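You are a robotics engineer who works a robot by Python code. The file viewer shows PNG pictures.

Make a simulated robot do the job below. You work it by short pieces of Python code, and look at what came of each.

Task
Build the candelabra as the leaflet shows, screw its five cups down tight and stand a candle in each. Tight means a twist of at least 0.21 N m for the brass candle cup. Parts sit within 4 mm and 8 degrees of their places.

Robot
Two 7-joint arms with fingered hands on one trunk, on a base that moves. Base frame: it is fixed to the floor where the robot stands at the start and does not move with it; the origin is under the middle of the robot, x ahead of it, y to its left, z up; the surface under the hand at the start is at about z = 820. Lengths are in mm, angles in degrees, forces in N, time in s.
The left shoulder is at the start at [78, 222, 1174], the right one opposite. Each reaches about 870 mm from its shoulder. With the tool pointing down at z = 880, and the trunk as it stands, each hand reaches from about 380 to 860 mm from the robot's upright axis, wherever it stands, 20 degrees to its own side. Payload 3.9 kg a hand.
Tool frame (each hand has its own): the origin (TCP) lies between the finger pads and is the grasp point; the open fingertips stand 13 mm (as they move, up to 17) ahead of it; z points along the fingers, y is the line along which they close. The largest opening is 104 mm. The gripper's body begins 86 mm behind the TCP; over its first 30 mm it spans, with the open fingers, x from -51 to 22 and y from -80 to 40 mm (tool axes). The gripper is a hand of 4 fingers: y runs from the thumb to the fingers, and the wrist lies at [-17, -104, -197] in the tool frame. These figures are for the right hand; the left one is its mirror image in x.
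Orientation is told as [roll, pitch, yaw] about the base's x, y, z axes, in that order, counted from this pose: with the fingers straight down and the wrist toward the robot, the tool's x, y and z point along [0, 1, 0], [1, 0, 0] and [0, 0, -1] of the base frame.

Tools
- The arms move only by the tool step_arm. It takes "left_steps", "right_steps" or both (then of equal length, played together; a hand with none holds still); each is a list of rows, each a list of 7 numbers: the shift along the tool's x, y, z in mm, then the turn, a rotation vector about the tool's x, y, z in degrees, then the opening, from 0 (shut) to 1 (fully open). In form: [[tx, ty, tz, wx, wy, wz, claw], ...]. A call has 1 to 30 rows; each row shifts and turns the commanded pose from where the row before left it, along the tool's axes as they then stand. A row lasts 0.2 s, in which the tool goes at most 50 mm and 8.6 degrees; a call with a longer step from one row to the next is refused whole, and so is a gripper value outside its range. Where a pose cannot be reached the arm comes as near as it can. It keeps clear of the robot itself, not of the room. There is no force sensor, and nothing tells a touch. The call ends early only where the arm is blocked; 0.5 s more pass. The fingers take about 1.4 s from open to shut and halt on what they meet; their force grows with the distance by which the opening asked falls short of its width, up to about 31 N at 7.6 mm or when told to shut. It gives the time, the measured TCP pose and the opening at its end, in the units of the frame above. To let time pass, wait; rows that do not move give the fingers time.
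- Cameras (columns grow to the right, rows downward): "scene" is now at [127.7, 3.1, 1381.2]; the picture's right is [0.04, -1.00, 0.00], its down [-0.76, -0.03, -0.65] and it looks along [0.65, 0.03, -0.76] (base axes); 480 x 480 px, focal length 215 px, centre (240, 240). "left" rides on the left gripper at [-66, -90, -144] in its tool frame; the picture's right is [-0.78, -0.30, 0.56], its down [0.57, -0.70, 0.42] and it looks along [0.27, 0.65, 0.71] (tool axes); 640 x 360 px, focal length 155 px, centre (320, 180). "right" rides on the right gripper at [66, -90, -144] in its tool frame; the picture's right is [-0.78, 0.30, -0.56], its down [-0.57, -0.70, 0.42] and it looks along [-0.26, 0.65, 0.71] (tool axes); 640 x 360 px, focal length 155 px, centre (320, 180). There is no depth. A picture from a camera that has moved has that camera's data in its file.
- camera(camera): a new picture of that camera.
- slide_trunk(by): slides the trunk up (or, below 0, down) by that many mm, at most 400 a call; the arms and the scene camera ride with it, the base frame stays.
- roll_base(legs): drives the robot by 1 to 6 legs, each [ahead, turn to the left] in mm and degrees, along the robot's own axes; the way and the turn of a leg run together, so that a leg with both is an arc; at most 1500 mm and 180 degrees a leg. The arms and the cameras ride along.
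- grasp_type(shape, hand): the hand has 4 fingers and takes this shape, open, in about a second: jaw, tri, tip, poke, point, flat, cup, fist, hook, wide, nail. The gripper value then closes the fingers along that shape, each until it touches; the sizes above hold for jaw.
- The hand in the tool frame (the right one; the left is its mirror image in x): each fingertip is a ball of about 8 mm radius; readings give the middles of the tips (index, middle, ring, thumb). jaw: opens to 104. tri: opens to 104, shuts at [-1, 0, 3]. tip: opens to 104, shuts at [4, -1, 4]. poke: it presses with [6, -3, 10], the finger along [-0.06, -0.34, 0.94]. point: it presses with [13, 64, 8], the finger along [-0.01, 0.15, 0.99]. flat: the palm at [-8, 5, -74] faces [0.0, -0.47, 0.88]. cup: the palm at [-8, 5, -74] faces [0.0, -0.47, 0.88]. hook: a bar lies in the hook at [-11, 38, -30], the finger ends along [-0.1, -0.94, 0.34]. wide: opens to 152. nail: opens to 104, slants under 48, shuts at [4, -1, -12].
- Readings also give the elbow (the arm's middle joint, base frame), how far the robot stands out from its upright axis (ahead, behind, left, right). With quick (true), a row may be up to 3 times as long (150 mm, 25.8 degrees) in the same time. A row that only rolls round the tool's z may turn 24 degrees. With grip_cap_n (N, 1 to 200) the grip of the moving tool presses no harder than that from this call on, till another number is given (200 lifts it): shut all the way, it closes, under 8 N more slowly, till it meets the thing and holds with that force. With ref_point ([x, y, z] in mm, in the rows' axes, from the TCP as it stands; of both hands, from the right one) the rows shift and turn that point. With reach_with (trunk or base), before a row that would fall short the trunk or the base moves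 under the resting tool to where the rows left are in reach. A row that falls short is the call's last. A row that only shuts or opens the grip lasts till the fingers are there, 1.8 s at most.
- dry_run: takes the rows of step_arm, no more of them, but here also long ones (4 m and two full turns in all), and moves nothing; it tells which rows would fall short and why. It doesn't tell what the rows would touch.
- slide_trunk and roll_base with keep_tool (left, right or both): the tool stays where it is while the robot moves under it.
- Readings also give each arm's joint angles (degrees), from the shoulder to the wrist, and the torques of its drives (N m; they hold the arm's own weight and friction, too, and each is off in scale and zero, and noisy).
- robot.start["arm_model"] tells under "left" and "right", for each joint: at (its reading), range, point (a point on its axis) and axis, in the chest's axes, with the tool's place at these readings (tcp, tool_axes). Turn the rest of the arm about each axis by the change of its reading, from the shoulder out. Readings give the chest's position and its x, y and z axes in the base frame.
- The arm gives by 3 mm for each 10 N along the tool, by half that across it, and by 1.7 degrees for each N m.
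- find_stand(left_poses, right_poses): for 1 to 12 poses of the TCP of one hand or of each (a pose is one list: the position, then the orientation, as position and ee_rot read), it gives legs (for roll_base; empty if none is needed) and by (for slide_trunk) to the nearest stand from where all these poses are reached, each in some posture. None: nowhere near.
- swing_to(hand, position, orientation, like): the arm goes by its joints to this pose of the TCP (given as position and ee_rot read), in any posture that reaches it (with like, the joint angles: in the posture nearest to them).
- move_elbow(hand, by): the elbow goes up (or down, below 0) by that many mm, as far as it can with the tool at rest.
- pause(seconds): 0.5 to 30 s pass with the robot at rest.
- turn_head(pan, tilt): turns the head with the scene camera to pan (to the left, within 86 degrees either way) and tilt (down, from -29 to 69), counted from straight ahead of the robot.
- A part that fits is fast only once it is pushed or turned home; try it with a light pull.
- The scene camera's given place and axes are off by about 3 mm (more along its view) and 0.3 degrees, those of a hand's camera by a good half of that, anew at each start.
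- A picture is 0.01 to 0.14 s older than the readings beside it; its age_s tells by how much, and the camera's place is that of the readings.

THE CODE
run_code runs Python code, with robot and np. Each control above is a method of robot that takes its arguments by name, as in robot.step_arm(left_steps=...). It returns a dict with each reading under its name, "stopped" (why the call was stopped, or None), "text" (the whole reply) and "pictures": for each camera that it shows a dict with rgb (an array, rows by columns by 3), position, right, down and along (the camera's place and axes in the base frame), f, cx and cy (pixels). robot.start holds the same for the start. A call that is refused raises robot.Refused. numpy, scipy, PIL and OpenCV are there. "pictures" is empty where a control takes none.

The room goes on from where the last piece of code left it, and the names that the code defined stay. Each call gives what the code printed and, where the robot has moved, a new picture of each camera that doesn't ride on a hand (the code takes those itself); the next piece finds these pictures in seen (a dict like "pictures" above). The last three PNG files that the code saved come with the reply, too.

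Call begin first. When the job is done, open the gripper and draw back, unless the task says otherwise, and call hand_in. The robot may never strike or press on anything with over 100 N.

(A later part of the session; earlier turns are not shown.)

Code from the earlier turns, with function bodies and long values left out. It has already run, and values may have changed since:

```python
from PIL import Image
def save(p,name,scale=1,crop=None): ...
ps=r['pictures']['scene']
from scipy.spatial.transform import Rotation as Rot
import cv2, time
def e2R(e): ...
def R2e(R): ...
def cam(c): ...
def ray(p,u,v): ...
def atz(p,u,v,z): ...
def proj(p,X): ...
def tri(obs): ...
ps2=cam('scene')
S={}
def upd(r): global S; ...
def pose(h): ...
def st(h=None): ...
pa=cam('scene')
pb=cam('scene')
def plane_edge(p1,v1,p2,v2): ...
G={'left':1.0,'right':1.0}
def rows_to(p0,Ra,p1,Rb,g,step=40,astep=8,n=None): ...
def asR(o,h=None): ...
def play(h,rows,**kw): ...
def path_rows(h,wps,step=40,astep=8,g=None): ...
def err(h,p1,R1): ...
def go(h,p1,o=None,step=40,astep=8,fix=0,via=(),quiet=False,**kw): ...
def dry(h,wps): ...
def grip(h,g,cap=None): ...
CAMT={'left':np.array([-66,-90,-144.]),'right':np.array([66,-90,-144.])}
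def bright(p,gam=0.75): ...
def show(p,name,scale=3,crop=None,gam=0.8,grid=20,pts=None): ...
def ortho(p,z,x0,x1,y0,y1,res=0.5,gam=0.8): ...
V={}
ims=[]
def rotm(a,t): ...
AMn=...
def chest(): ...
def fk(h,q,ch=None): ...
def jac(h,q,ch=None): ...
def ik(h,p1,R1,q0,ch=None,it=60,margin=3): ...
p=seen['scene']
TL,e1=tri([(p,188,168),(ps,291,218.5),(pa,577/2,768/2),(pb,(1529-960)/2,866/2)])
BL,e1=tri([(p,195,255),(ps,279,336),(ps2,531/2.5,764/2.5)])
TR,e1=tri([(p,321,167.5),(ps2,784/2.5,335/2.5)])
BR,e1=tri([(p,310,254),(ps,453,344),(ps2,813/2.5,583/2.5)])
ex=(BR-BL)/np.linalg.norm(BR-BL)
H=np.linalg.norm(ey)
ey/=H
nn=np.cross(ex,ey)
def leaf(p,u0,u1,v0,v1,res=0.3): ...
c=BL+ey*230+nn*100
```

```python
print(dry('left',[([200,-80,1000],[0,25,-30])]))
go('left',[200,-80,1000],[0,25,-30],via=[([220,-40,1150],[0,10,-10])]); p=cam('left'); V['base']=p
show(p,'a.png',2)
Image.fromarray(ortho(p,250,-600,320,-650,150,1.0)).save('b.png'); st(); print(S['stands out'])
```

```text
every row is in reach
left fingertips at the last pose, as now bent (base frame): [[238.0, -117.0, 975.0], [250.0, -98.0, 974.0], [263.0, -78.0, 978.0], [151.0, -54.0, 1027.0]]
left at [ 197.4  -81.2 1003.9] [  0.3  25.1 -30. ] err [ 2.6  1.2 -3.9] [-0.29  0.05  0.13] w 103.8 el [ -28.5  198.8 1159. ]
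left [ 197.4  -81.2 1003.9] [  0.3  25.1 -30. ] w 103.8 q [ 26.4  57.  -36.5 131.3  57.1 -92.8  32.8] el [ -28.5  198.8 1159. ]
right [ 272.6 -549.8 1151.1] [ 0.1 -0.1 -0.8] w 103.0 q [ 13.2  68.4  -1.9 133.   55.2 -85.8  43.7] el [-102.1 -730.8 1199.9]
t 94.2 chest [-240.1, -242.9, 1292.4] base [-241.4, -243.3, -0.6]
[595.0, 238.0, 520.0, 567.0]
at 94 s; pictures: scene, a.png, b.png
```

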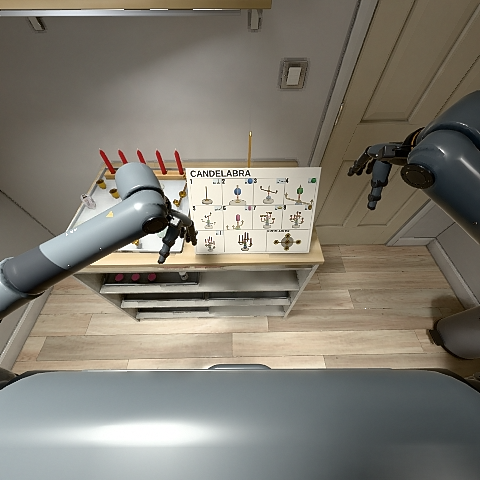

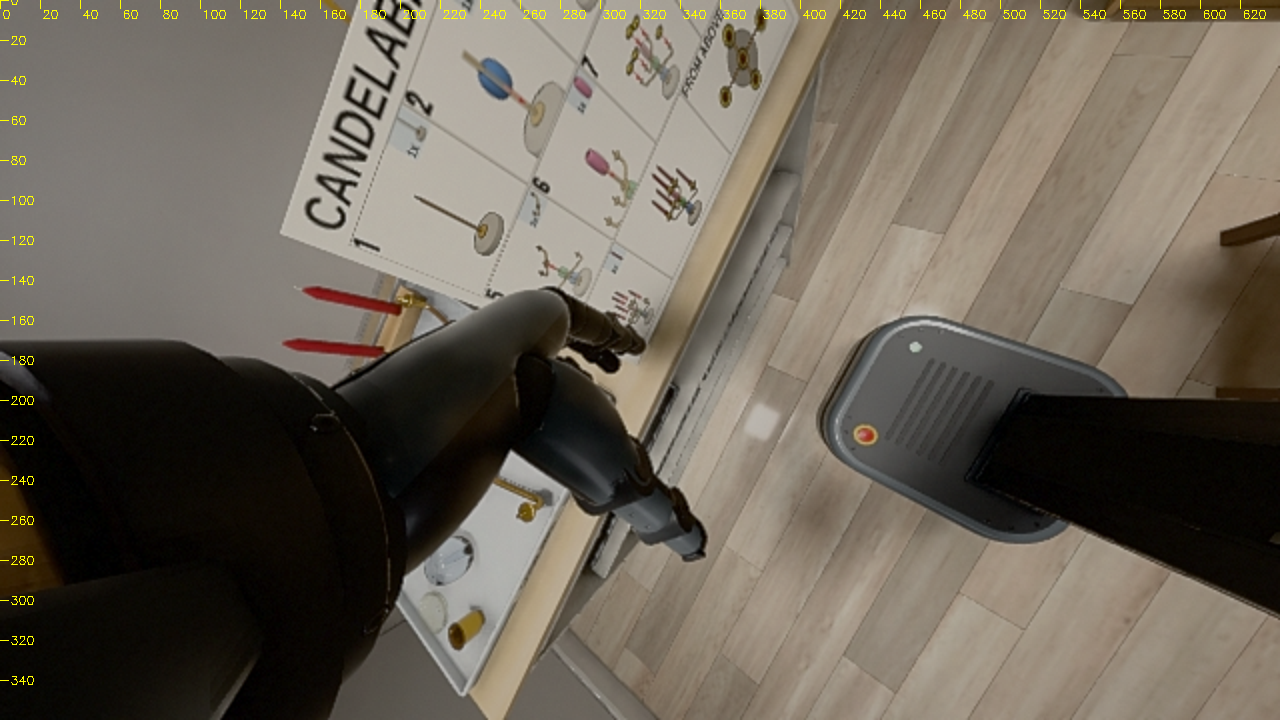

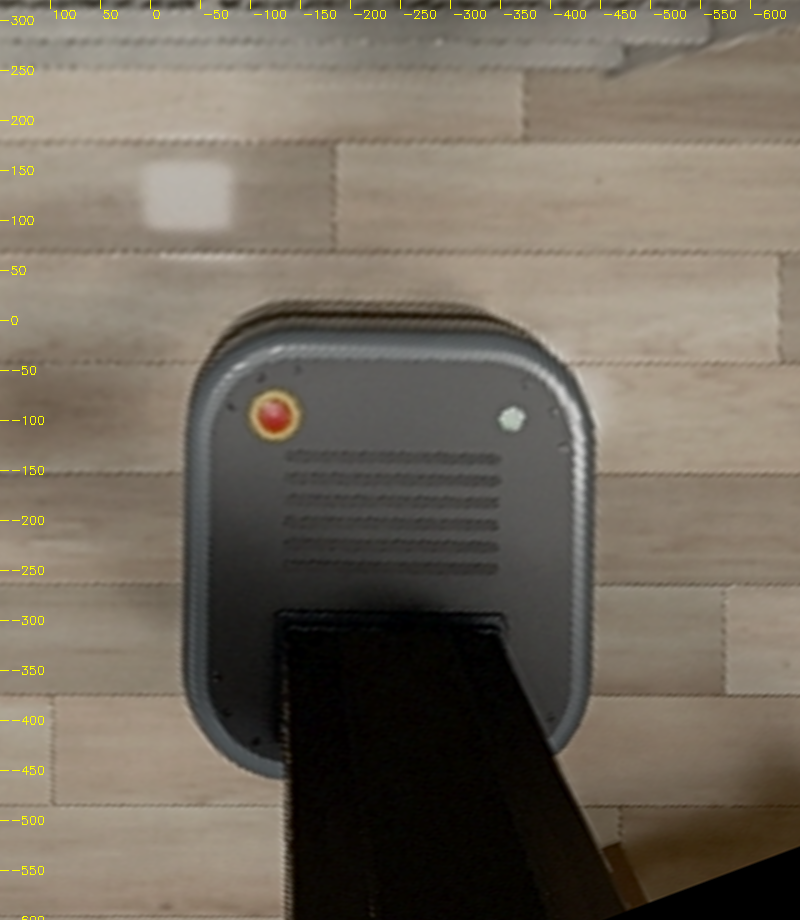

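```python
go('left',[230,0,1160],[0,0,0],via=[([210,-40,1120],[0,10,-10])])
def spheres(h,q,ch=None):
    p,R,P,A=fk(h,q,ch); sx=1 if h=='right' else -1; L=[]
    def seg(a,b,r,n,tag):
        for t in np.linspace(0,1,n): L.append((*(a+(b-a)*t),r,tag))
    seg(P[1],P[3],60,6,0); seg(P[3],P[4],55,3,1)
    W=P[5]; a6=A[5]*SG6[h]; fa=(W-P[4])/np.linalg.norm(W-P[4])
    seg(P[4],W-fa*100+a6*45,47,5,1); seg(W-fa*100+a6*45,W+a6*62,45,3,2)
    fl=R@np.array([0,0.6,0.8]); seg(W-fl*45,W+fl*60,50,4,3)
    T=lambda x,y,z:p+R@np.array([sx*x,y,z])
    seg(T(-15,-50,-120),T(-13,10,-90),40,3,4); seg(T(30,-85,-150),T(72,-98,-156),24,3,5)
    return np.array(L)
SG6={'left':1,'right':-1}
def overlay(p,Ls,scale=2):
    a=show(p,None,scale,grid=0)
    for L in Ls:
        for x,y,z,r,t in L:
            c=np.array([x,y,z]); d=c-p['position']; 
            if d@p['along']<60: continue
            n=d/np.linalg.norm(d);u=np.cross(n,[0,0,1]);u/=np.linalg.norm(u);v=np.cross(n,u)
            th=np.linspace(0,2*np.pi,24)[:,None]; pts=proj(p,c+r*(np.cos(th)*u+np.sin(th)*v))*scale
            cv2.polylines(a,[pts.astype(np.int32)],True,(0,255,0),1)
    return a
upd(robot.turn_head(pan=0,tilt=25)); p=cam('scene')
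ch0=(np.array([-0.3,0.2,1173.2]),np.eye(3))
Image.fromarray(np.hstack([overlay(p,[spheres(h,S[h+'_joint angles']) for h in ('left','right')]),overlay(pa,[spheres(h,AMn[h]['at'],ch0) for h in ('left','right')])])).save('a.png')
```

```text
left at [ 230.1   -0.4 1160.2] [-0.6 -0.2  0.2] err [-0.1  0.4 -0.2] [ 0.6  0.2 -0.2] w 103.8 el [ -65.5  182.8 1110.3]
at 97 s; pictures: scene, a.png
```

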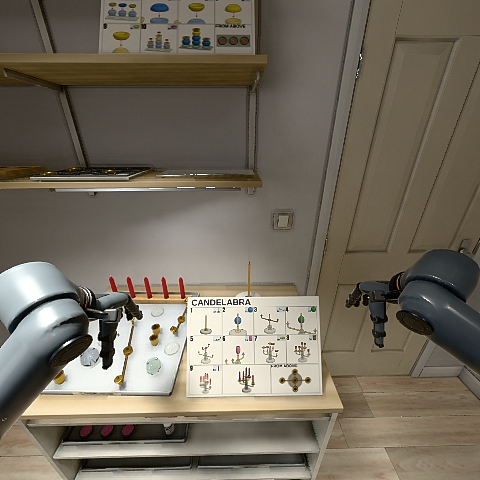

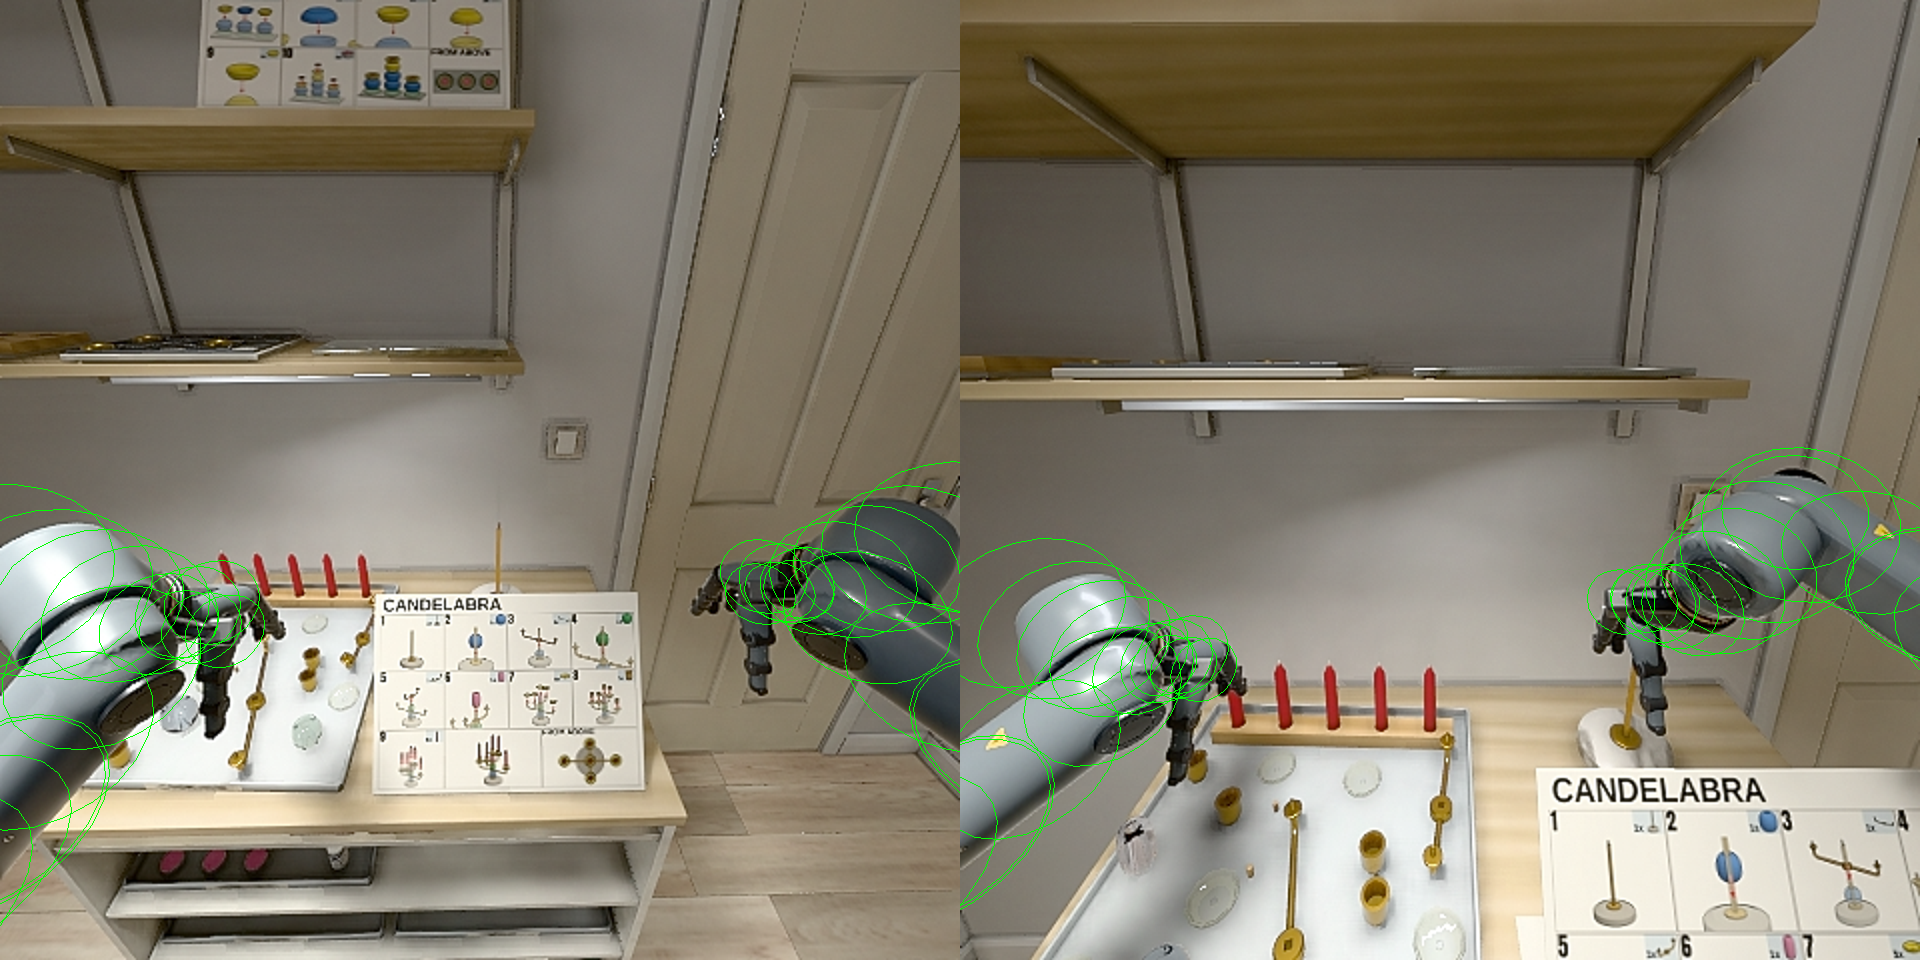

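```python
print(atz(V['r1'],213.5,319,815),atz(V['r1'],254,325,815),atz(V['r1'],56,266,815),atz(V['r1'],320,200,815))
p=seen['scene']; print('shelf end',tri([(p,262,187),(pa,789/2,398/2)]))
def spheres(h,q,ch=None):
    p,R,P,A=fk(h,q,ch); sx=1 if h=='right' else -1; L=[]
    def seg(a,b,r,n,tag):
        for t in np.linspace(0,1,n): L.append((*(a+(b-a)*t),r,tag))
    seg(P[1],P[3],60,8,0); seg(P[3],P[4],55,3,1)
    W=P[5]; a6=A[5]*SG6[h]; fa=(W-P[4])/np.linalg.norm(W-P[4])
    seg(P[4],W-fa*100+a6*45,47,6,1); seg(W-fa*100+a6*45,W+a6*55,45,4,2); seg(W-a6*20,W+a6*20,52,3,3)
    fl=R@np.array([0,0.6,0.8]); seg(W,W+fl*65,45,3,3)
    T=lambda x,y,z:p+R@np.array([sx*x,y,z])
    seg(T(-15,-50,-120),T(-13,10,-90),40,3,4); seg(T(30,-85,-150),T(70,-95,-152),22,3,5)
    return np.array(L)
def dbox(C,lo,hi):
    d=np.maximum(np.array(lo)-C,C-np.array(hi)); return np.linalg.norm(np.maximum(d,0),axis=1)+np.minimum(d.max(1),0)
def dseg(C,a,b):
    a=np.array(a,float);b=np.array(b,float);t=np.clip((C-a)@(b-a)/((b-a)@(b-a)),0,1);return np.linalg.norm(C-a-t[:,None]*(b-a),axis=1)
def dleaf(C):
    c=C[:,[0,2]];T=[(295,815),(455,1080),(520,815)]
    d=np.min([dseg(c,T[i],T[(i+1)%3]) for i in range(3)],0)
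    ins=np.array([cv2.pointPolygonTest(np.array(T,np.float32),(float(a),float(b)),False)>0 for a,b in c]); d[ins]=0
    dy=np.maximum(np.maximum(-513-C[:,1],C[:,1]+85),0); return np.hypot(d,dy)
EXTRA={'stem':[((704,-300,850),(704,-300,1062),6)],'rack':[((722+0.035*85*i,15+85*i,830),(722+0.035*85*i,15+85*i,965),10) for i in range(5)]}
def clear(h,q,ch=None):
    L=spheres(h,q,ch);C=L[:,:3];r=L[:,3]
    o={'leaf':dleaf(C)-r,'shelf':dbox(C,(598,-335,1383),(880,900,1440))-r,'wall':875-C[:,0]-r,'table':dbox(C,(255,-550,0),(880,440,835))-r}
    for k,segs in EXTRA.items():
        if segs: o[k]=np.min([dseg(C,a,b)-rr for a,b,rr in segs],0)-r
    return {k:(int(v.min()),int(L[v.argmin(),4])) for k,v in o.items()}
def mkch(x,y,hd,z): return (np.array([x,y,z],float),Rot.from_euler('z',hd,degrees=True).as_matrix())
def best(h,p1,R1,ch=None,n=10,seed=0):
    rs=np.random.RandomState(seed);out=[];rng=AMn[h]['rng']
    for i in range(n):
        q0=np.array([30,55,-20,100,40,-70,40.])+rs.randn(7)*[25,25,30,10,40,15,40]
        q,ok=ik(h,np.array(p1,float),R1,q0,ch,it=40)
        if ok:
            c=clear(h,q,ch);m=min(v[0] for v in c.values());lm=np.min(np.minimum(q-rng[:,0],rng[:,1]-q))
            out.append((min(m,50)+min(lm,25),m,lm,q,c))
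    out.sort(key=lambda t:-t[0]); return out[0] if out else None
for stand in [(20,-245,0,1330),(0,-245,-30,1330),(0,-245,-30,1420)]:
    ch=mkch(*stand);print(stand)
    for n,p1,e in [('stemtop',(704,-300,1110),(-30,0,0)),('stemlow',(704,-300,880),(-30,0,0)),('short top',(704,-300,1080),(-30,0,60)),('short low',(704,-300,980),(-30,0,60)),('green',(380,38,850),(-30,0,0)),('green',(380,38,850),(-30,0,60)),('blue',(415,275,850),(-30,0,30)),('pink',(540,378,850),(-30,0,30)),('longhub',(448,159,835),(-30,0,100)),('shorthub',(590,-5,835),(-30,0,60)),('farcup',(660,365,850),(0,0,30))]:
        b=best('left',p1,e2R(e),ch); print('  ',n,e,None if b is None else (b[1],int(b[2]),b[3].round(0),min(b[4],key=lambda k:b[4][k][0])))
```

```text
[ 471.97 -427.49  815.  ] [ 482.77 -511.8   815.  ] [ 472.5  -171.84  815.  ] [ 862.16 -557.9   815.  ]
shelf end (array([ 602.53, -326.55, 1399.53]), [array([ 0.01, -0.07]), array([0.  , 0.09])])
(20, -245, 0, 1330)
   stemtop (-30, 0, 0) (50, 54, array([ 60.,  34., -59.,  89.,  44., -53.,  79.]), 'shelf')
   stemlow (-30, 0, 0) (-47, 32, array([ 41.,  10., -49.,  56.,  26., -33.,  60.]), 'leaf')
   short top (-30, 0, 60) (60, 24, array([ 72.,  18., -77.,  77.,  29., -91., 147.]), 'stem')
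   short low (-30, 0, 60) (0, 20, array([ 66.,  12., -84.,  66.,  25., -81., 152.]), 'leaf')
   green (-30, 0, 0) (46, 26, array([-30.,  66., -25., 118.,  41., -11.,  43.]), 'table')
   green (-30, 0, 60) (46, 26, array([-31.,  50., -38., 117., -38., -56., 142.]), 'table')
   blue (-30, 0, 30) (46, 36, array([-14.,  13.,  37.,  96.,  53., -60.,  -6.]), 'table')
   pink (-30, 0, 30) (46, 45, array([ 17.,  35.,  38.,  47.,  56., -56., -20.]), 'table')
   longhub (-30, 0, 100) (31, 31, array([-18.,  25., -20., 100., -31., -75., 141.]), 'table')
   shorthub (-30, 0, 60) (-16, 38, array([  9.,  37., -47.,  90., -17., -60., 134.]), 'leaf')
   farcup (0, 0, 30) (26, 18, array([ 46.,  45., -64.,  20.,  79., -25.,  19.]), 'rack')
(0, -245, -30, 1330)
   stemtop (-30, 0, 0) (48, 30, array([ 23.,  75., -31., 113.,  44., -51.,  89.]), 'shelf')
   stemlow (-30, 0, 0) (-44, 58, array([ 14.,  47., -37.,  85.,  19., -32.,  85.]), 'leaf')
   short top (-30, 0, 60) (27, 10, array([  33.,   44.,  -38.,  102.,    8., -105.,  136.]), 'leaf')
   short low (-30, 0, 60) (11, 4, array([ 101.,   47., -142.,  102.,   55.,  -60., -166.]), 'stem')
   green (-30, 0, 0) (46, 15, array([-45.,  -8.,  41., 120.,  68., -62., -24.]), 'table')
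   green (-30, 0, 60) (46, 21, array([  12.,   90., -113.,  123.,  -30.,  -79., -144.]), 'table')
   blue (-30, 0, 30) (46, 28, array([-15.,   5.,  85.,  90.,  56., -74., -23.]), 'table')
   pink (-30, 0, 30) (46, 29, array([-11.,  48.,  68.,  31.,  74., -58., -33.]), 'table')
   longhub (-30, 0, 100) (31, 27, array([   2.,   94.,  -87.,  116.,   10.,  -69., -139.]), 'table')
   shorthub (-30, 0, 60) (-7, 22, array([-27.,  51., -20., 102., -17., -57., 149.]), 'leaf')
   farcup (0, 0, 30) (26, 28, array([  8.,  49.,  45.,  30.,  31., -39.,  -6.]), 'rack')
(0, -245, -30, 1420)
   stemtop (-30, 0, 0) (53, 39, array([ 11.,  41., -13., 104.,  27., -58.,  66.]), 'shelf')
   stemlow (-30, 0, 0) (11, 3, array([  73.,   37., -139.,   65.,  161.,   25.,   26.]), 'stem')
   short top (-30, 0, 60) (55, 20, array([ 24.,  33., -35.,  92.,  -5., -95., 135.]), 'leaf')
   short low (-30, 0, 60) (11, 3, array([  90.,   37., -144.,   89.,   53.,  -56., -160.]), 'stem')
   green (-30, 0, 0) (46, 21, array([-45.,   7.,  28.,  80., -79.,  43., 119.]), 'table')
   green (-30, 0, 60) (46, 32, array([  13.,   74., -114.,  104.,  -24.,  -77., -139.]), 'table')
   blue (-30, 0, 30) (46, 33, array([-10.,  11.,  89.,  69.,  56., -67., -38.]), 'table')
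   pink (-30, 0, 30) None
   longhub (-30, 0, 100) (31, 40, array([  17.,   77., -106.,   97.,   12.,  -64., -131.]), 'table')
   shorthub (-30, 0, 60) (-9, 28, array([-21.,  29., -13.,  79., -33., -43., 143.]), 'leaf')
   farcup (0, 0, 30) None
at 97 s; pictures: none, as the robot has not moved
```

```python
def dleaf(C):
    c=C[:,[0,2]];T=[(295,815),(455,1080),(478,815)]
    d=np.min([dseg(c,T[i],T[(i+1)%3]) for i in range(3)],0)
    ins=np.array([cv2.pointPolygonTest(np.array(T,np.float32),(float(a),float(b)),False)>0 for a,b in c]); d[ins]=0
    dy=np.maximum(np.maximum(-513-C[:,1],C[:,1]+85),0); return np.hypot(d,dy)
t0=time.time(); stem_=EXTRA.pop('stem')
for stand in [(10,-100,-20,1330),(0,-150,-35,1330),(0,-245,-30,1330)]:
    ch=mkch(*stand);print(stand)
    for n,p1,rl,ys in [('stemlow',(704,-300,880),-25,(-60,-40,-20,0)),('long',(704,-300,910),-25,(-40,-20,0)),('short low',(704,-300,980),-25,(-60,-45,45,60)),('far',(785,-300,1045),0,(-60,-40,-20,0,20)),('rightend',(704,-428,975),0,(-75,-55,-35,-15,5)),('center',(704,-300,1085),0,(-90,-60,-30,0,30))]:
        o=[]
        for y in ys:
            b=best('left',p1,e2R((rl,0,y)),ch,n=5); o.append((y,None if b is None else (b[1],int(b[2]),int(b[3][3]))))
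        print('  ',n,o)
EXTRA['stem']=stem_; print(time.time()-t0)
```

```text
(10, -100, -20, 1330)
   stemlow [(-60, None), (-40, (29, 32, 34)), (-20, (0, 45, 55)), (0, (-15, 46, 58))]
   long [(-40, (43, 43, 47)), (-20, (9, 48, 61)), (0, (-8, 50, 65))]
   short low [(-60, (79, 18, 20)), (-45, (70, 46, 56)), (45, (-2, 31, 61)), (60, (0, 25, 47))]
   far [(-60, None), (-40, (34, 40, 42)), (-20, (36, 43, 45)), (0, (40, 34, 36)), (20, None)]
   rightend [(-75, None), (-55, None), (-35, None), (-15, None), (5, None)]
   center [(-90, (35, 46, 53)), (-60, (49, 49, 72)), (-30, (41, 43, 77)), (0, (38, 28, 69)), (30, (37, 22, 58))]
(0, -150, -35, 1330)
   stemlow [(-60, (73, 42, 44)), (-40, (44, 67, 69)), (-20, (8, 65, 78)), (0, (-9, 62, 81))]
   long [(-40, (52, 69, 74)), (-20, (17, 60, 83)), (0, (-2, 57, 86))]
   short low [(-60, (73, 52, 67)), (-45, (72, 63, 80)), (45, (-11, 25, 88)), (60, (-17, 15, 80))]
   far [(-60, (33, 48, 66)), (-40, (34, 59, 76)), (-20, (36, 55, 78)), (0, (40, 45, 76)), (20, (45, 34, 69))]
   rightend [(-75, (50, 51, 58)), (-55, (57, 59, 68)), (-35, (65, 62, 71)), (-15, (51, 49, 68)), (5, (51, 40, 61))]
   center [(-90, (37, 43, 81)), (-60, (49, 39, 93)), (-30, (41, 38, 99)), (0, (37, 34, 99)), (30, (38, 18, 91))]
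(0, -245, -30, 1330)
   stemlow [(-60, (76, 20, 38)), (-40, (40, 69, 71)), (-20, (-14, 61, 82)), (0, (-38, 58, 85))]
   long [(-40, (48, 67, 76)), (-20, (0, 56, 87)), (0, (-23, 52, 91))]
   short low [(-60, (54, 46, 68)), (-45, (50, 58, 81)), (45, (12, 31, 99)), (60, (-19, 18, 90))]
   far [(-60, (33, 46, 70)), (-40, (34, 60, 80)), (-20, (36, 57, 84)), (0, (40, 48, 83)), (20, (45, 36, 78))]
   rightend [(-75, (63, 61, 71)), (-55, (48, 63, 79)), (-35, (57, 61, 82)), (-15, (56, 53, 82)), (5, (53, 40, 78))]
   center [(-90, (34, 28, 83)), (-60, (49, 45, 98)), (-30, (42, 39, 104)), (0, (38, 29, 104)), (30, (38, 17, 99))]
9.021775722503662
at 97 s; pictures: none, as the robot has not moved
```

```python
go('right',[220,-580,1160],[0,0,0])
r=upd(robot.roll_base(legs=[[0,22],[235,0]])); st()
r=upd(robot.roll_base(legs=[[0,-56.4]])); st()
upd(robot.turn_head(pan=25,tilt=50))
print(clear('left',S['left_joint angles']),clear('right',S['right_joint angles']))
```

```text
right at [ 221.6 -578.8 1159.1] [ 0.   0.  -0.2] err [-1.6 -1.2  0.9] [0.  0.  0.2] w 103.0 el [-157.3 -735.1 1180.2]
left [ 320.8  240.5 1160.5] [-0.5 -0.2 21.9] w 103.8 q [  15.2   46.    -1.8  143.8   40.9 -107.8   42.5] el [ -16.4  295.7 1106.7]
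right [ 526.7 -301.1 1160.9] [ 0.2 -0.2 22.1] w 103.0 q [ -2.6  65.9  16.6 140.2  59.8 -88.2  37.5] el [ 236.9 -585.8 1181.3]
t 101.3 chest [-25.5, -160.4, 1291.6] base [-22.3, -158.5, 21.0]
STOPPED: stopped in leg 1: the robot was blocked (the scanner: something stands in the base's way); the commanded pose is now the measured one
left [ 502.8  -96.8 1160.7] [ -0.5   0.1 -20.5] w 103.8 q [  15.2   46.    -1.7  143.9   40.9 -107.8   42.4] el [ 289.2  171.9 1108.4]
right [ 290.2 -635.8 1160.2] [  0.1   0.  -20.4] w 103.0 q [ -2.6  65.9  16.6 140.2  59.9 -88.2  37.4] el [-120.7 -653.  1181.9]
t 107.8 chest [-21.7, -159.9, 1292.3] base [-27.8, -158.0, -21.4]
{'leaf': (140, 4), 'shelf': (116, 4), 'wall': (317, 4), 'table': (212, 0), 'rack': (315, 4), 'stem': (292, 4)} {'leaf': (231, 4), 'shelf': (408, 5), 'wall': (540, 4), 'table': (386, 4), 'rack': (787, 5), 'stem': (525, 4)}
at 109 s; pictures: scene
```

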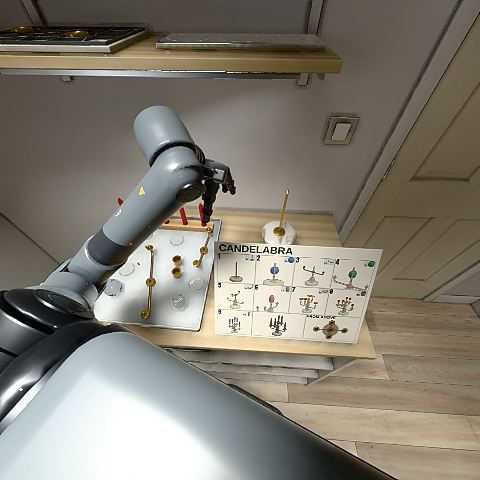

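```python
def predict(h,wps,q0=None,n=6,show_=True):
    q=np.array(S[h+'_joint angles'] if q0 is None else q0,float);p,R=pose(h) if q0 is None else fk(h,q)[:2];worst={}
    for w in wps:
        p1=np.asarray(w[0],float);R1=R if w[1] is None else asR(w[1]);rv=Rot.from_matrix(R.T@R1).as_rotvec();okk=True;ww={}
        for t in np.linspace(0,1,n+1)[1:]:
            q,ok=ik(h,p+(p1-p)*t,R@Rot.from_rotvec(rv*t).as_matrix(),q);okk&=ok
            for k,v in clear(h,q).items():
                if k not in ww or v[0]<ww[k][0]: ww[k]=v
        p,R=p1,R1
        if show_: print('  ',p1,okk,q.round(0),{k:v for k,v in ww.items() if v[0]<60})
    return q
wps=[([640,-120,1120],[0,0,-30]),([720,-170,1030],[0,-20,-30]),([740,-190,1000],[-20,-30,-20])]
predict('left',wps); print(dry('left',wps))
```

```text
[ 640. -120. 1120.] True [ 27.  46.  -9. 114.  43. -89.  24.] {'shelf': (14, 3)}
   [ 720. -170. 1030.] True [ 21.  36. -16.  99.  23. -53.  21.] {'leaf': (15, 1), 'shelf': (33, 3)}
   [ 740. -190. 1000.] True [ 18.  29. -12.  91.  31. -32.  21.] {'leaf': (-1, 1)}
every row is in reach
left fingertips at the last pose, as now bent (base frame): [[784.0, -220.0, 1030.0], [796.0, -202.0, 1023.0], [806.0, -180.0, 1019.0], [692.0, -174.0, 969.0]]
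at 109 s; pictures: scene
```

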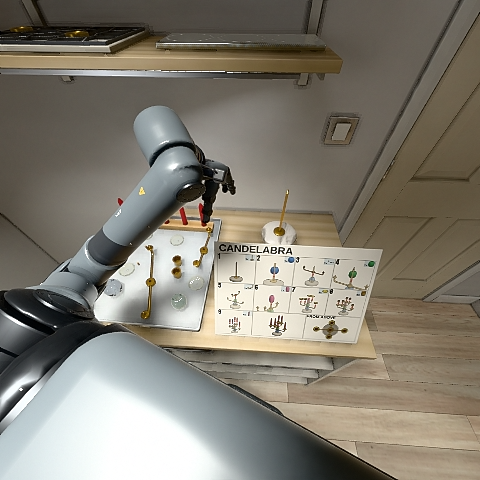

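```python
def sgo(h,p1,o=None,chunk=90,ach=25,minc=8,step=40,astep=8,fix=1,ignore=(),quiet=False):
    p1=np.asarray(p1,float);R1=asR(o,h);p0,Ra=pose(h);rv=Rot.from_matrix(Ra.T@R1).as_rotvec()
    n=max(1,int(np.ceil(max(np.linalg.norm(p1-p0)/chunk,np.degrees(np.linalg.norm(rv))/ach))))
    pc,Rc=p0,Ra
    for i in range(1,n+1):
        pn=p0+(p1-p0)*i/n;Rn=Ra@Rot.from_rotvec(rv*i/n).as_matrix();q=np.array(S[h+'_joint angles'])
        c0=clear(h,q)
        for t in (0.5,1):
            q,ok=ik(h,pc+(pn-pc)*t,Ra@Rot.from_rotvec(rv*(i-1+t)/n).as_matrix(),q,margin=0.5);c=clear(h,q)
            bad={k:v for k,v in c.items() if v[0]<minc and k not in ignore and v[0]<c0[k][0]}
            if bad or not ok: print('HALT before',pn,ok,bad,q.round(0)); raise RuntimeError('halt')
        r=play(h,rows_to(pc,Rc,pn,Rn,G[h],step,astep)); pc,Rc=pn,Rn
        e,a=err(h,pn,Rn)
        if r.get('stopped') or np.linalg.norm(e)>10: print('short',e,a,r['text'][:300]); raise RuntimeError('short')
    for i in range(fix):
        e,a=err(h,p1,R1)
        if np.linalg.norm(e)<0.5 and np.linalg.norm(a)<0.3: break
        play(h,path_rows(h,[(p1,R1)])[0])
    e,a=err(h,p1,R1)
    if not quiet: print(h,'at',pose(h)[0],np.array(S[h+'_ee_rot']),'err',e,a,'q',np.array(S[h+'_joint angles']).round(0),{k:v for k,v in clear(h,S[h+'_joint angles']).items() if v[0]<50})
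r=upd(robot.move_elbow(hand='left',by=130)); st('left')
sgo('left',[600,-100,1080],[0,0,-25])
sgo('left',[720,-160,1000],[0,0,-10]); V['s1']=cam('left')
show(V['s1'],'a.png',3,(240,0,640,360))
```

```text
left [ 502.8  -96.9 1160.7] [ -0.4   0.1 -20.5] w 103.8 q [  15.2   46.    -1.7  143.9   40.9 -107.8   42.4] el [ 289.2  171.9 1108.4]
t 109.5 chest [-21.7, -159.9, 1292.3] base [-27.8, -158.0, -21.4]
left at [ 598.9  -99.8 1080.3] [ -0.2   0.1 -25.1] err [ 1.1 -0.2 -0.3] [ 0.14 -0.18  0.1 ] q [ 16.  46.  -8. 123.  37. -88.  29.] {}
left at [ 720.2 -159.2 1001.3] [  0.1   0.1 -10. ] err [-0.2 -0.8 -1.3] [-0.12 -0.08  0.  ] q [ 34.  34. -24.  88.  21. -76.  40.] {'leaf': (20, 1)}
at 117 s; pictures: scene, a.png
```

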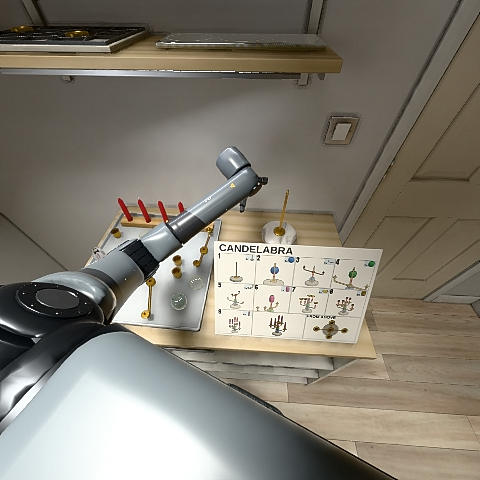

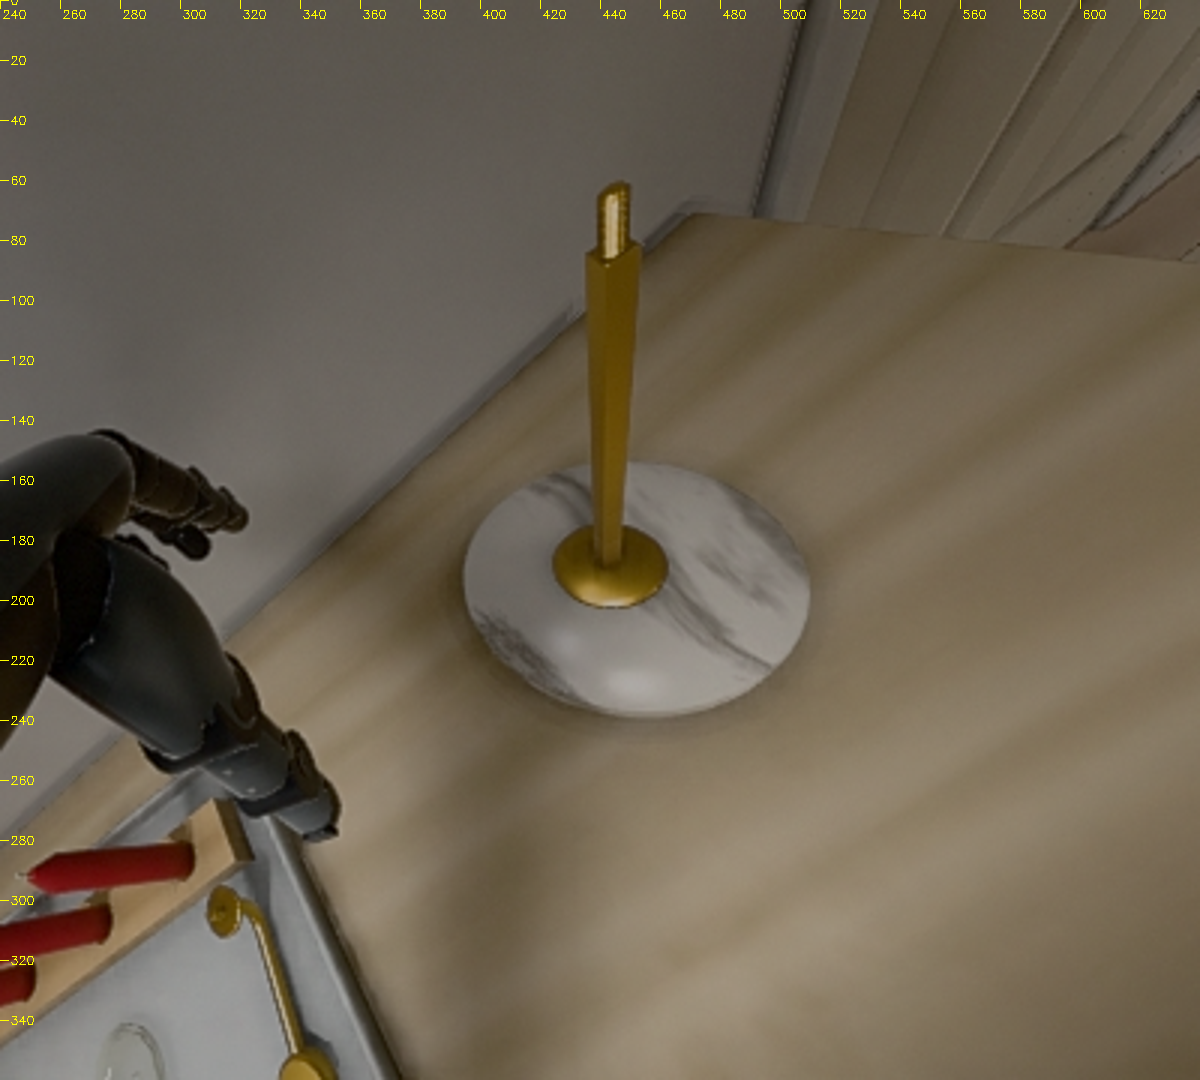

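```python
r=upd(robot.move_elbow(hand='left',by=80)); print(r['text'][:200]); st('left')
def campose(h,c,e): 
    R=e2R(e); return np.asarray(c,float)-R@CAMT[h],R
for k,(c,e) in dict(s2=((665,-262,1135),(0,0,-15)),s3=((700,-240,1135),(0,0,-60)),s4=((640,-305,1140),(0,0,0))).items():
    p1,R1=campose('left',c,e); print(k,p1)
    sgo('left',p1,R1); V[k]=cam('left')
ims=[]
for k in ('s1','s2','s3','s4'):
    c=proj(V[k],[704,-300,1052]); ims.append(show(V[k],None,8,(c[0]-30,c[1]-45,c[0]+30,c[1]+45),grid=10))
Image.fromarray(np.hstack([i[:720,:480] for i in ims])).save('a.png')
```

```text
time: 117.7
left_position: [718.3, -160.0, 1000.6]
left_ee_rot: [0.2, 0.1, -10.0]
left_grip_width: 103.8
left_shape: jaw
left_fingertips: [[-12.2, 59.0, 2.4], [10.3, 59.5, 3.4], [34.7, 59.9, -0.5], [0
left [ 718.3 -160.  1000.6] [  0.2   0.1 -10. ] w 103.8 q [ 43.8  53.7 -47.8  91.2  37.3 -66.1  57.3] el [ 380.   129.8 1188.6]
t 117.7 chest [-22.5, -159.2, 1292.0] base [-27.8, -158.0, -21.4]
s2 [ 769.02 -221.54  991.  ]
left at [ 769.2 -222.   990.9] [ -0.1  -0.4 -15. ] err [-0.18  0.46  0.1 ] [0.2  0.36 0.  ] q [ 55.  40. -52.  69.  40. -59.  47.] {}
s3 [ 802.16 -284.94  991.  ]
HALT before [ 802.16 -284.94  991.  ] False {} [ 69.  32. -60.  31.  88. -49. -24.]
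Traceback (most recent call last):
  File "code24", line 7, in <module>
    sgo('left',p1,R1); V[k]=cam('left')
    ~~~^^^^^^^^^^^^^^
  File "code23", line 12, in sgo
    if bad or not ok: print('HALT before',pn,ok,bad,q.round(0)); raise RuntimeError('halt')
                                                                 ^^^^^^^^^^^^^^^^^^^^^^^^^^
RuntimeError: halt
at 120 s; pictures: scene
```

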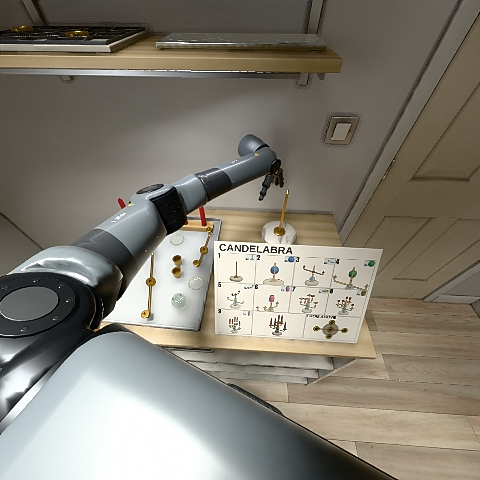

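```python
st('left'); V['s3']=cam('left')
sgo('left',[760,-215,1000],[0,0,-12])
p1,R1=campose('left',(640,-290,1140),(0,0,5)); print(p1); sgo('left',p1,R1); V['s4']=cam('left')
ims=[]
for k in ('s1','s2','s3','s4'):
    c=proj(V[k],[704,-300,1052]); print(k,V[k]['position'],c); ims.append(show(V[k],None,8,(int(c[0])-30,int(c[1])-45,int(c[0])+30,int(c[1])+45),grid=10))
Image.fromarray(np.hstack(ims)).save('a.png')
```

```text
left [ 784.6 -253.5  991.5] [ -0.3   0.5 -37.5] w 103.8 q [ 61.9  34.5 -51.5  52.8  60.4 -51.2  11.3] el [ 415.6    5.  1211.7]
t 120.4 chest [-23.8, -158.7, 1292.0] base [-27.9, -158.0, -21.4]
left at [ 758.9 -215.9 1000.6] [ -0.1   0.1 -12.3] err [ 1.1  0.9 -0.6] [ 0.08 -0.12  0.3 ] q [ 54.  43. -52.  74.  40. -62.  52.] {}
[ 723.91 -216.41  996.  ]
left at [ 724.5 -217.3  995.4] [ 0.  -0.1  4.9] err [-0.59  0.89  0.6 ] [-0.01  0.1   0.1 ] q [ 51.  41. -52.  81.  30. -76.  73.] {'leaf': (40, 1)}
s1 [ 618.4 -209.2 1145.4] [431.5   78.33]
s2 [ 664.8 -261.2 1135.1] [419.49 154.67]
s3 [ 673.9 -251.5 1136. ] [399.72 156.4 ]
s4 [ 640.6 -290.  1140.6] [386.61 157.03]
at 124 s; pictures: scene, a.png
```

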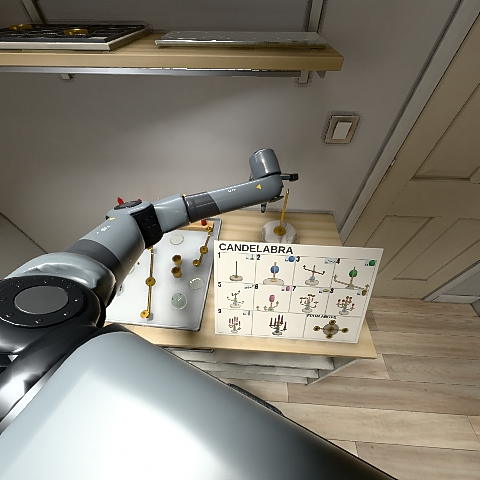

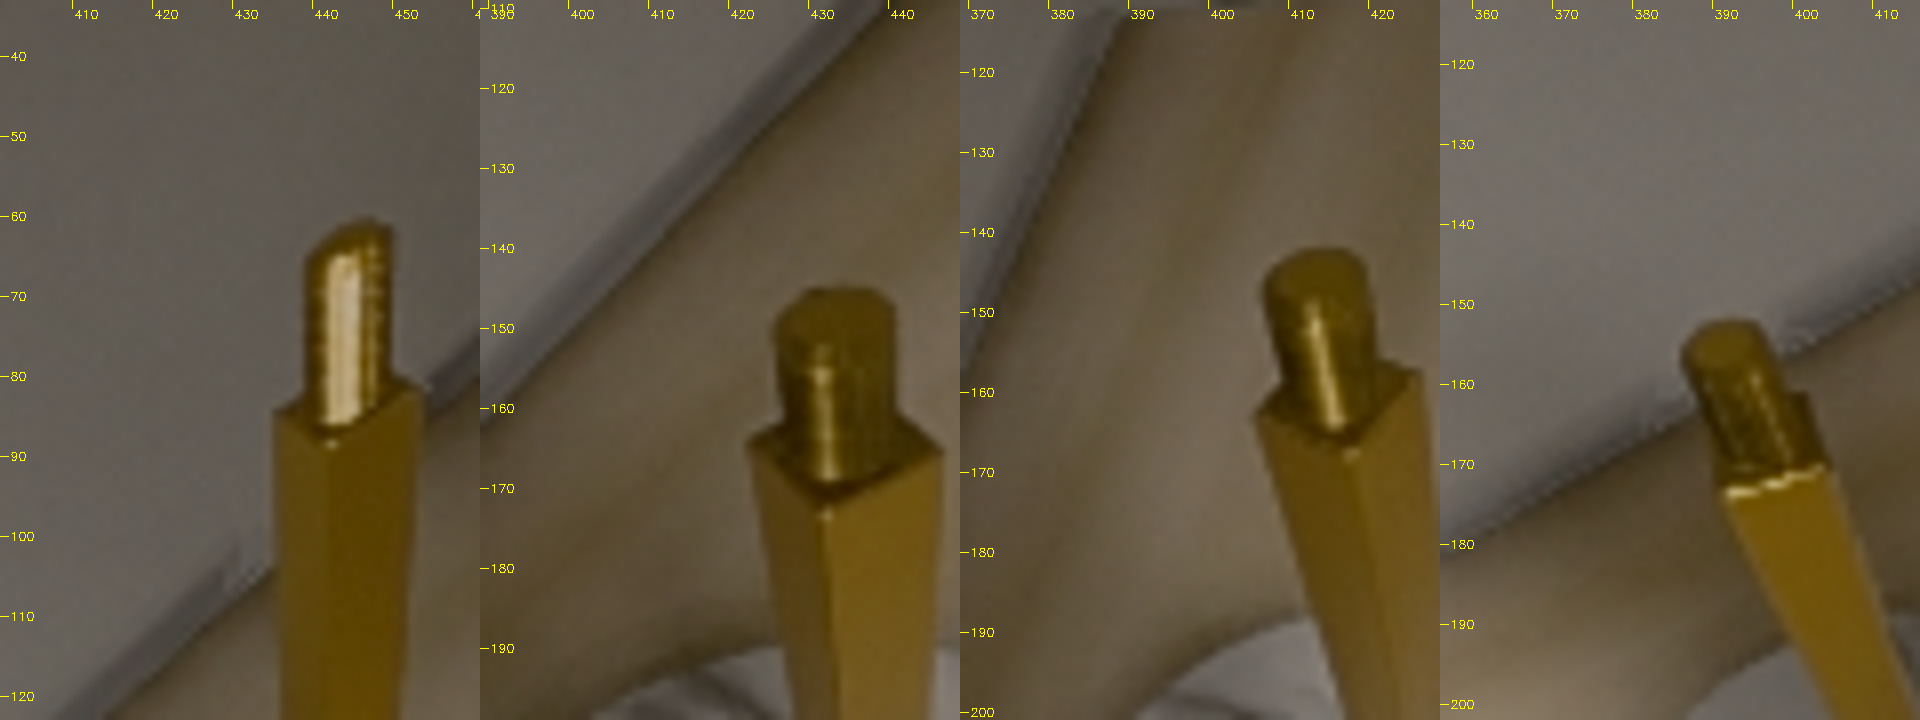

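```python
def T_(name,d):
    X,e=tri([(V[k],*uv) for k,uv in d.items()]); print(name,X,np.array(e).round(1).tolist()); return X
top=T_('top',dict(s1=(444.75,63.4),s2=(433.4,149.0),s3=(413.4,145.75),s4=(391.25,155.25)))
c1=T_('near',dict(s1=(442.4,88.4),s2=(432.25,172.75),s3=(417.75,167.5),s4=(391.9,173.9)))
c2=T_('left',dict(s1=(435.25,84.25),s2=(422.1,164.4),s3=(405.9,162.9)))
c3=T_('right',dict(s1=(454,82),s2=(447,165.25),s3=(427,157.5),s4=(404.75,170.5)))
for k,pts in dict(s2=[(432.25,172.75),(422.1,164.4),(447,165.25)],s3=[(417.75,167.5),(405.9,162.9),(427,157.5)],s4=[(391.9,173.9),(404.75,170.5)]).items():
    Q=[atz(V[k],u,v,c1[2]) for u,v in pts]; print(k,[(np.linalg.norm(q-Q[0]).round(2),np.degrees(np.arctan2(*(q-Q[0])[1::-1])).round(1)) for q in Q[1:]])
Image.fromarray(np.hstack([ortho(V[k],845,615,795,-395,-215,0.3) for k in ('s1','s2','s4')])).save('a.png')
Image.fromarray(np.hstack([ortho(V[k],c1[2],top[0]-15,top[0]+15,top[1]-15,top[1]+15,0.05) for k in ('s2','s3','s4')])).save('b.png')
```

```text
top [ 696.07 -301.02 1062.28] [[-1.2, 1.1], [1.8, -1.1], [0.1, -0.3], [-0.5, 0.3]]
near [ 694.01 -296.8  1047.82] [[-1.3, 0.9], [1.7, -0.9], [0.5, -0.1], [-0.5, -0.1]]
left [ 699.95 -297.41 1049.8 ] [[-1.4, 0.5], [1.4, -0.7], [0.5, 0.2]]
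right [ 691.77 -303.82 1047.27] [[-1.2, 0.7], [1.7, -1.0], [0.1, 0.0], [-0.3, 0.3]]
s2 [(np.float64(6.96), np.float64(-13.3)), (np.float64(7.15), np.float64(-109.9))]
s3 [(np.float64(6.87), np.float64(-15.9)), (np.float64(7.25), np.float64(-110.6))]
s4 [(np.float64(7.33), np.float64(-107.6))]
at 124 s; pictures: a.png, b.png
```

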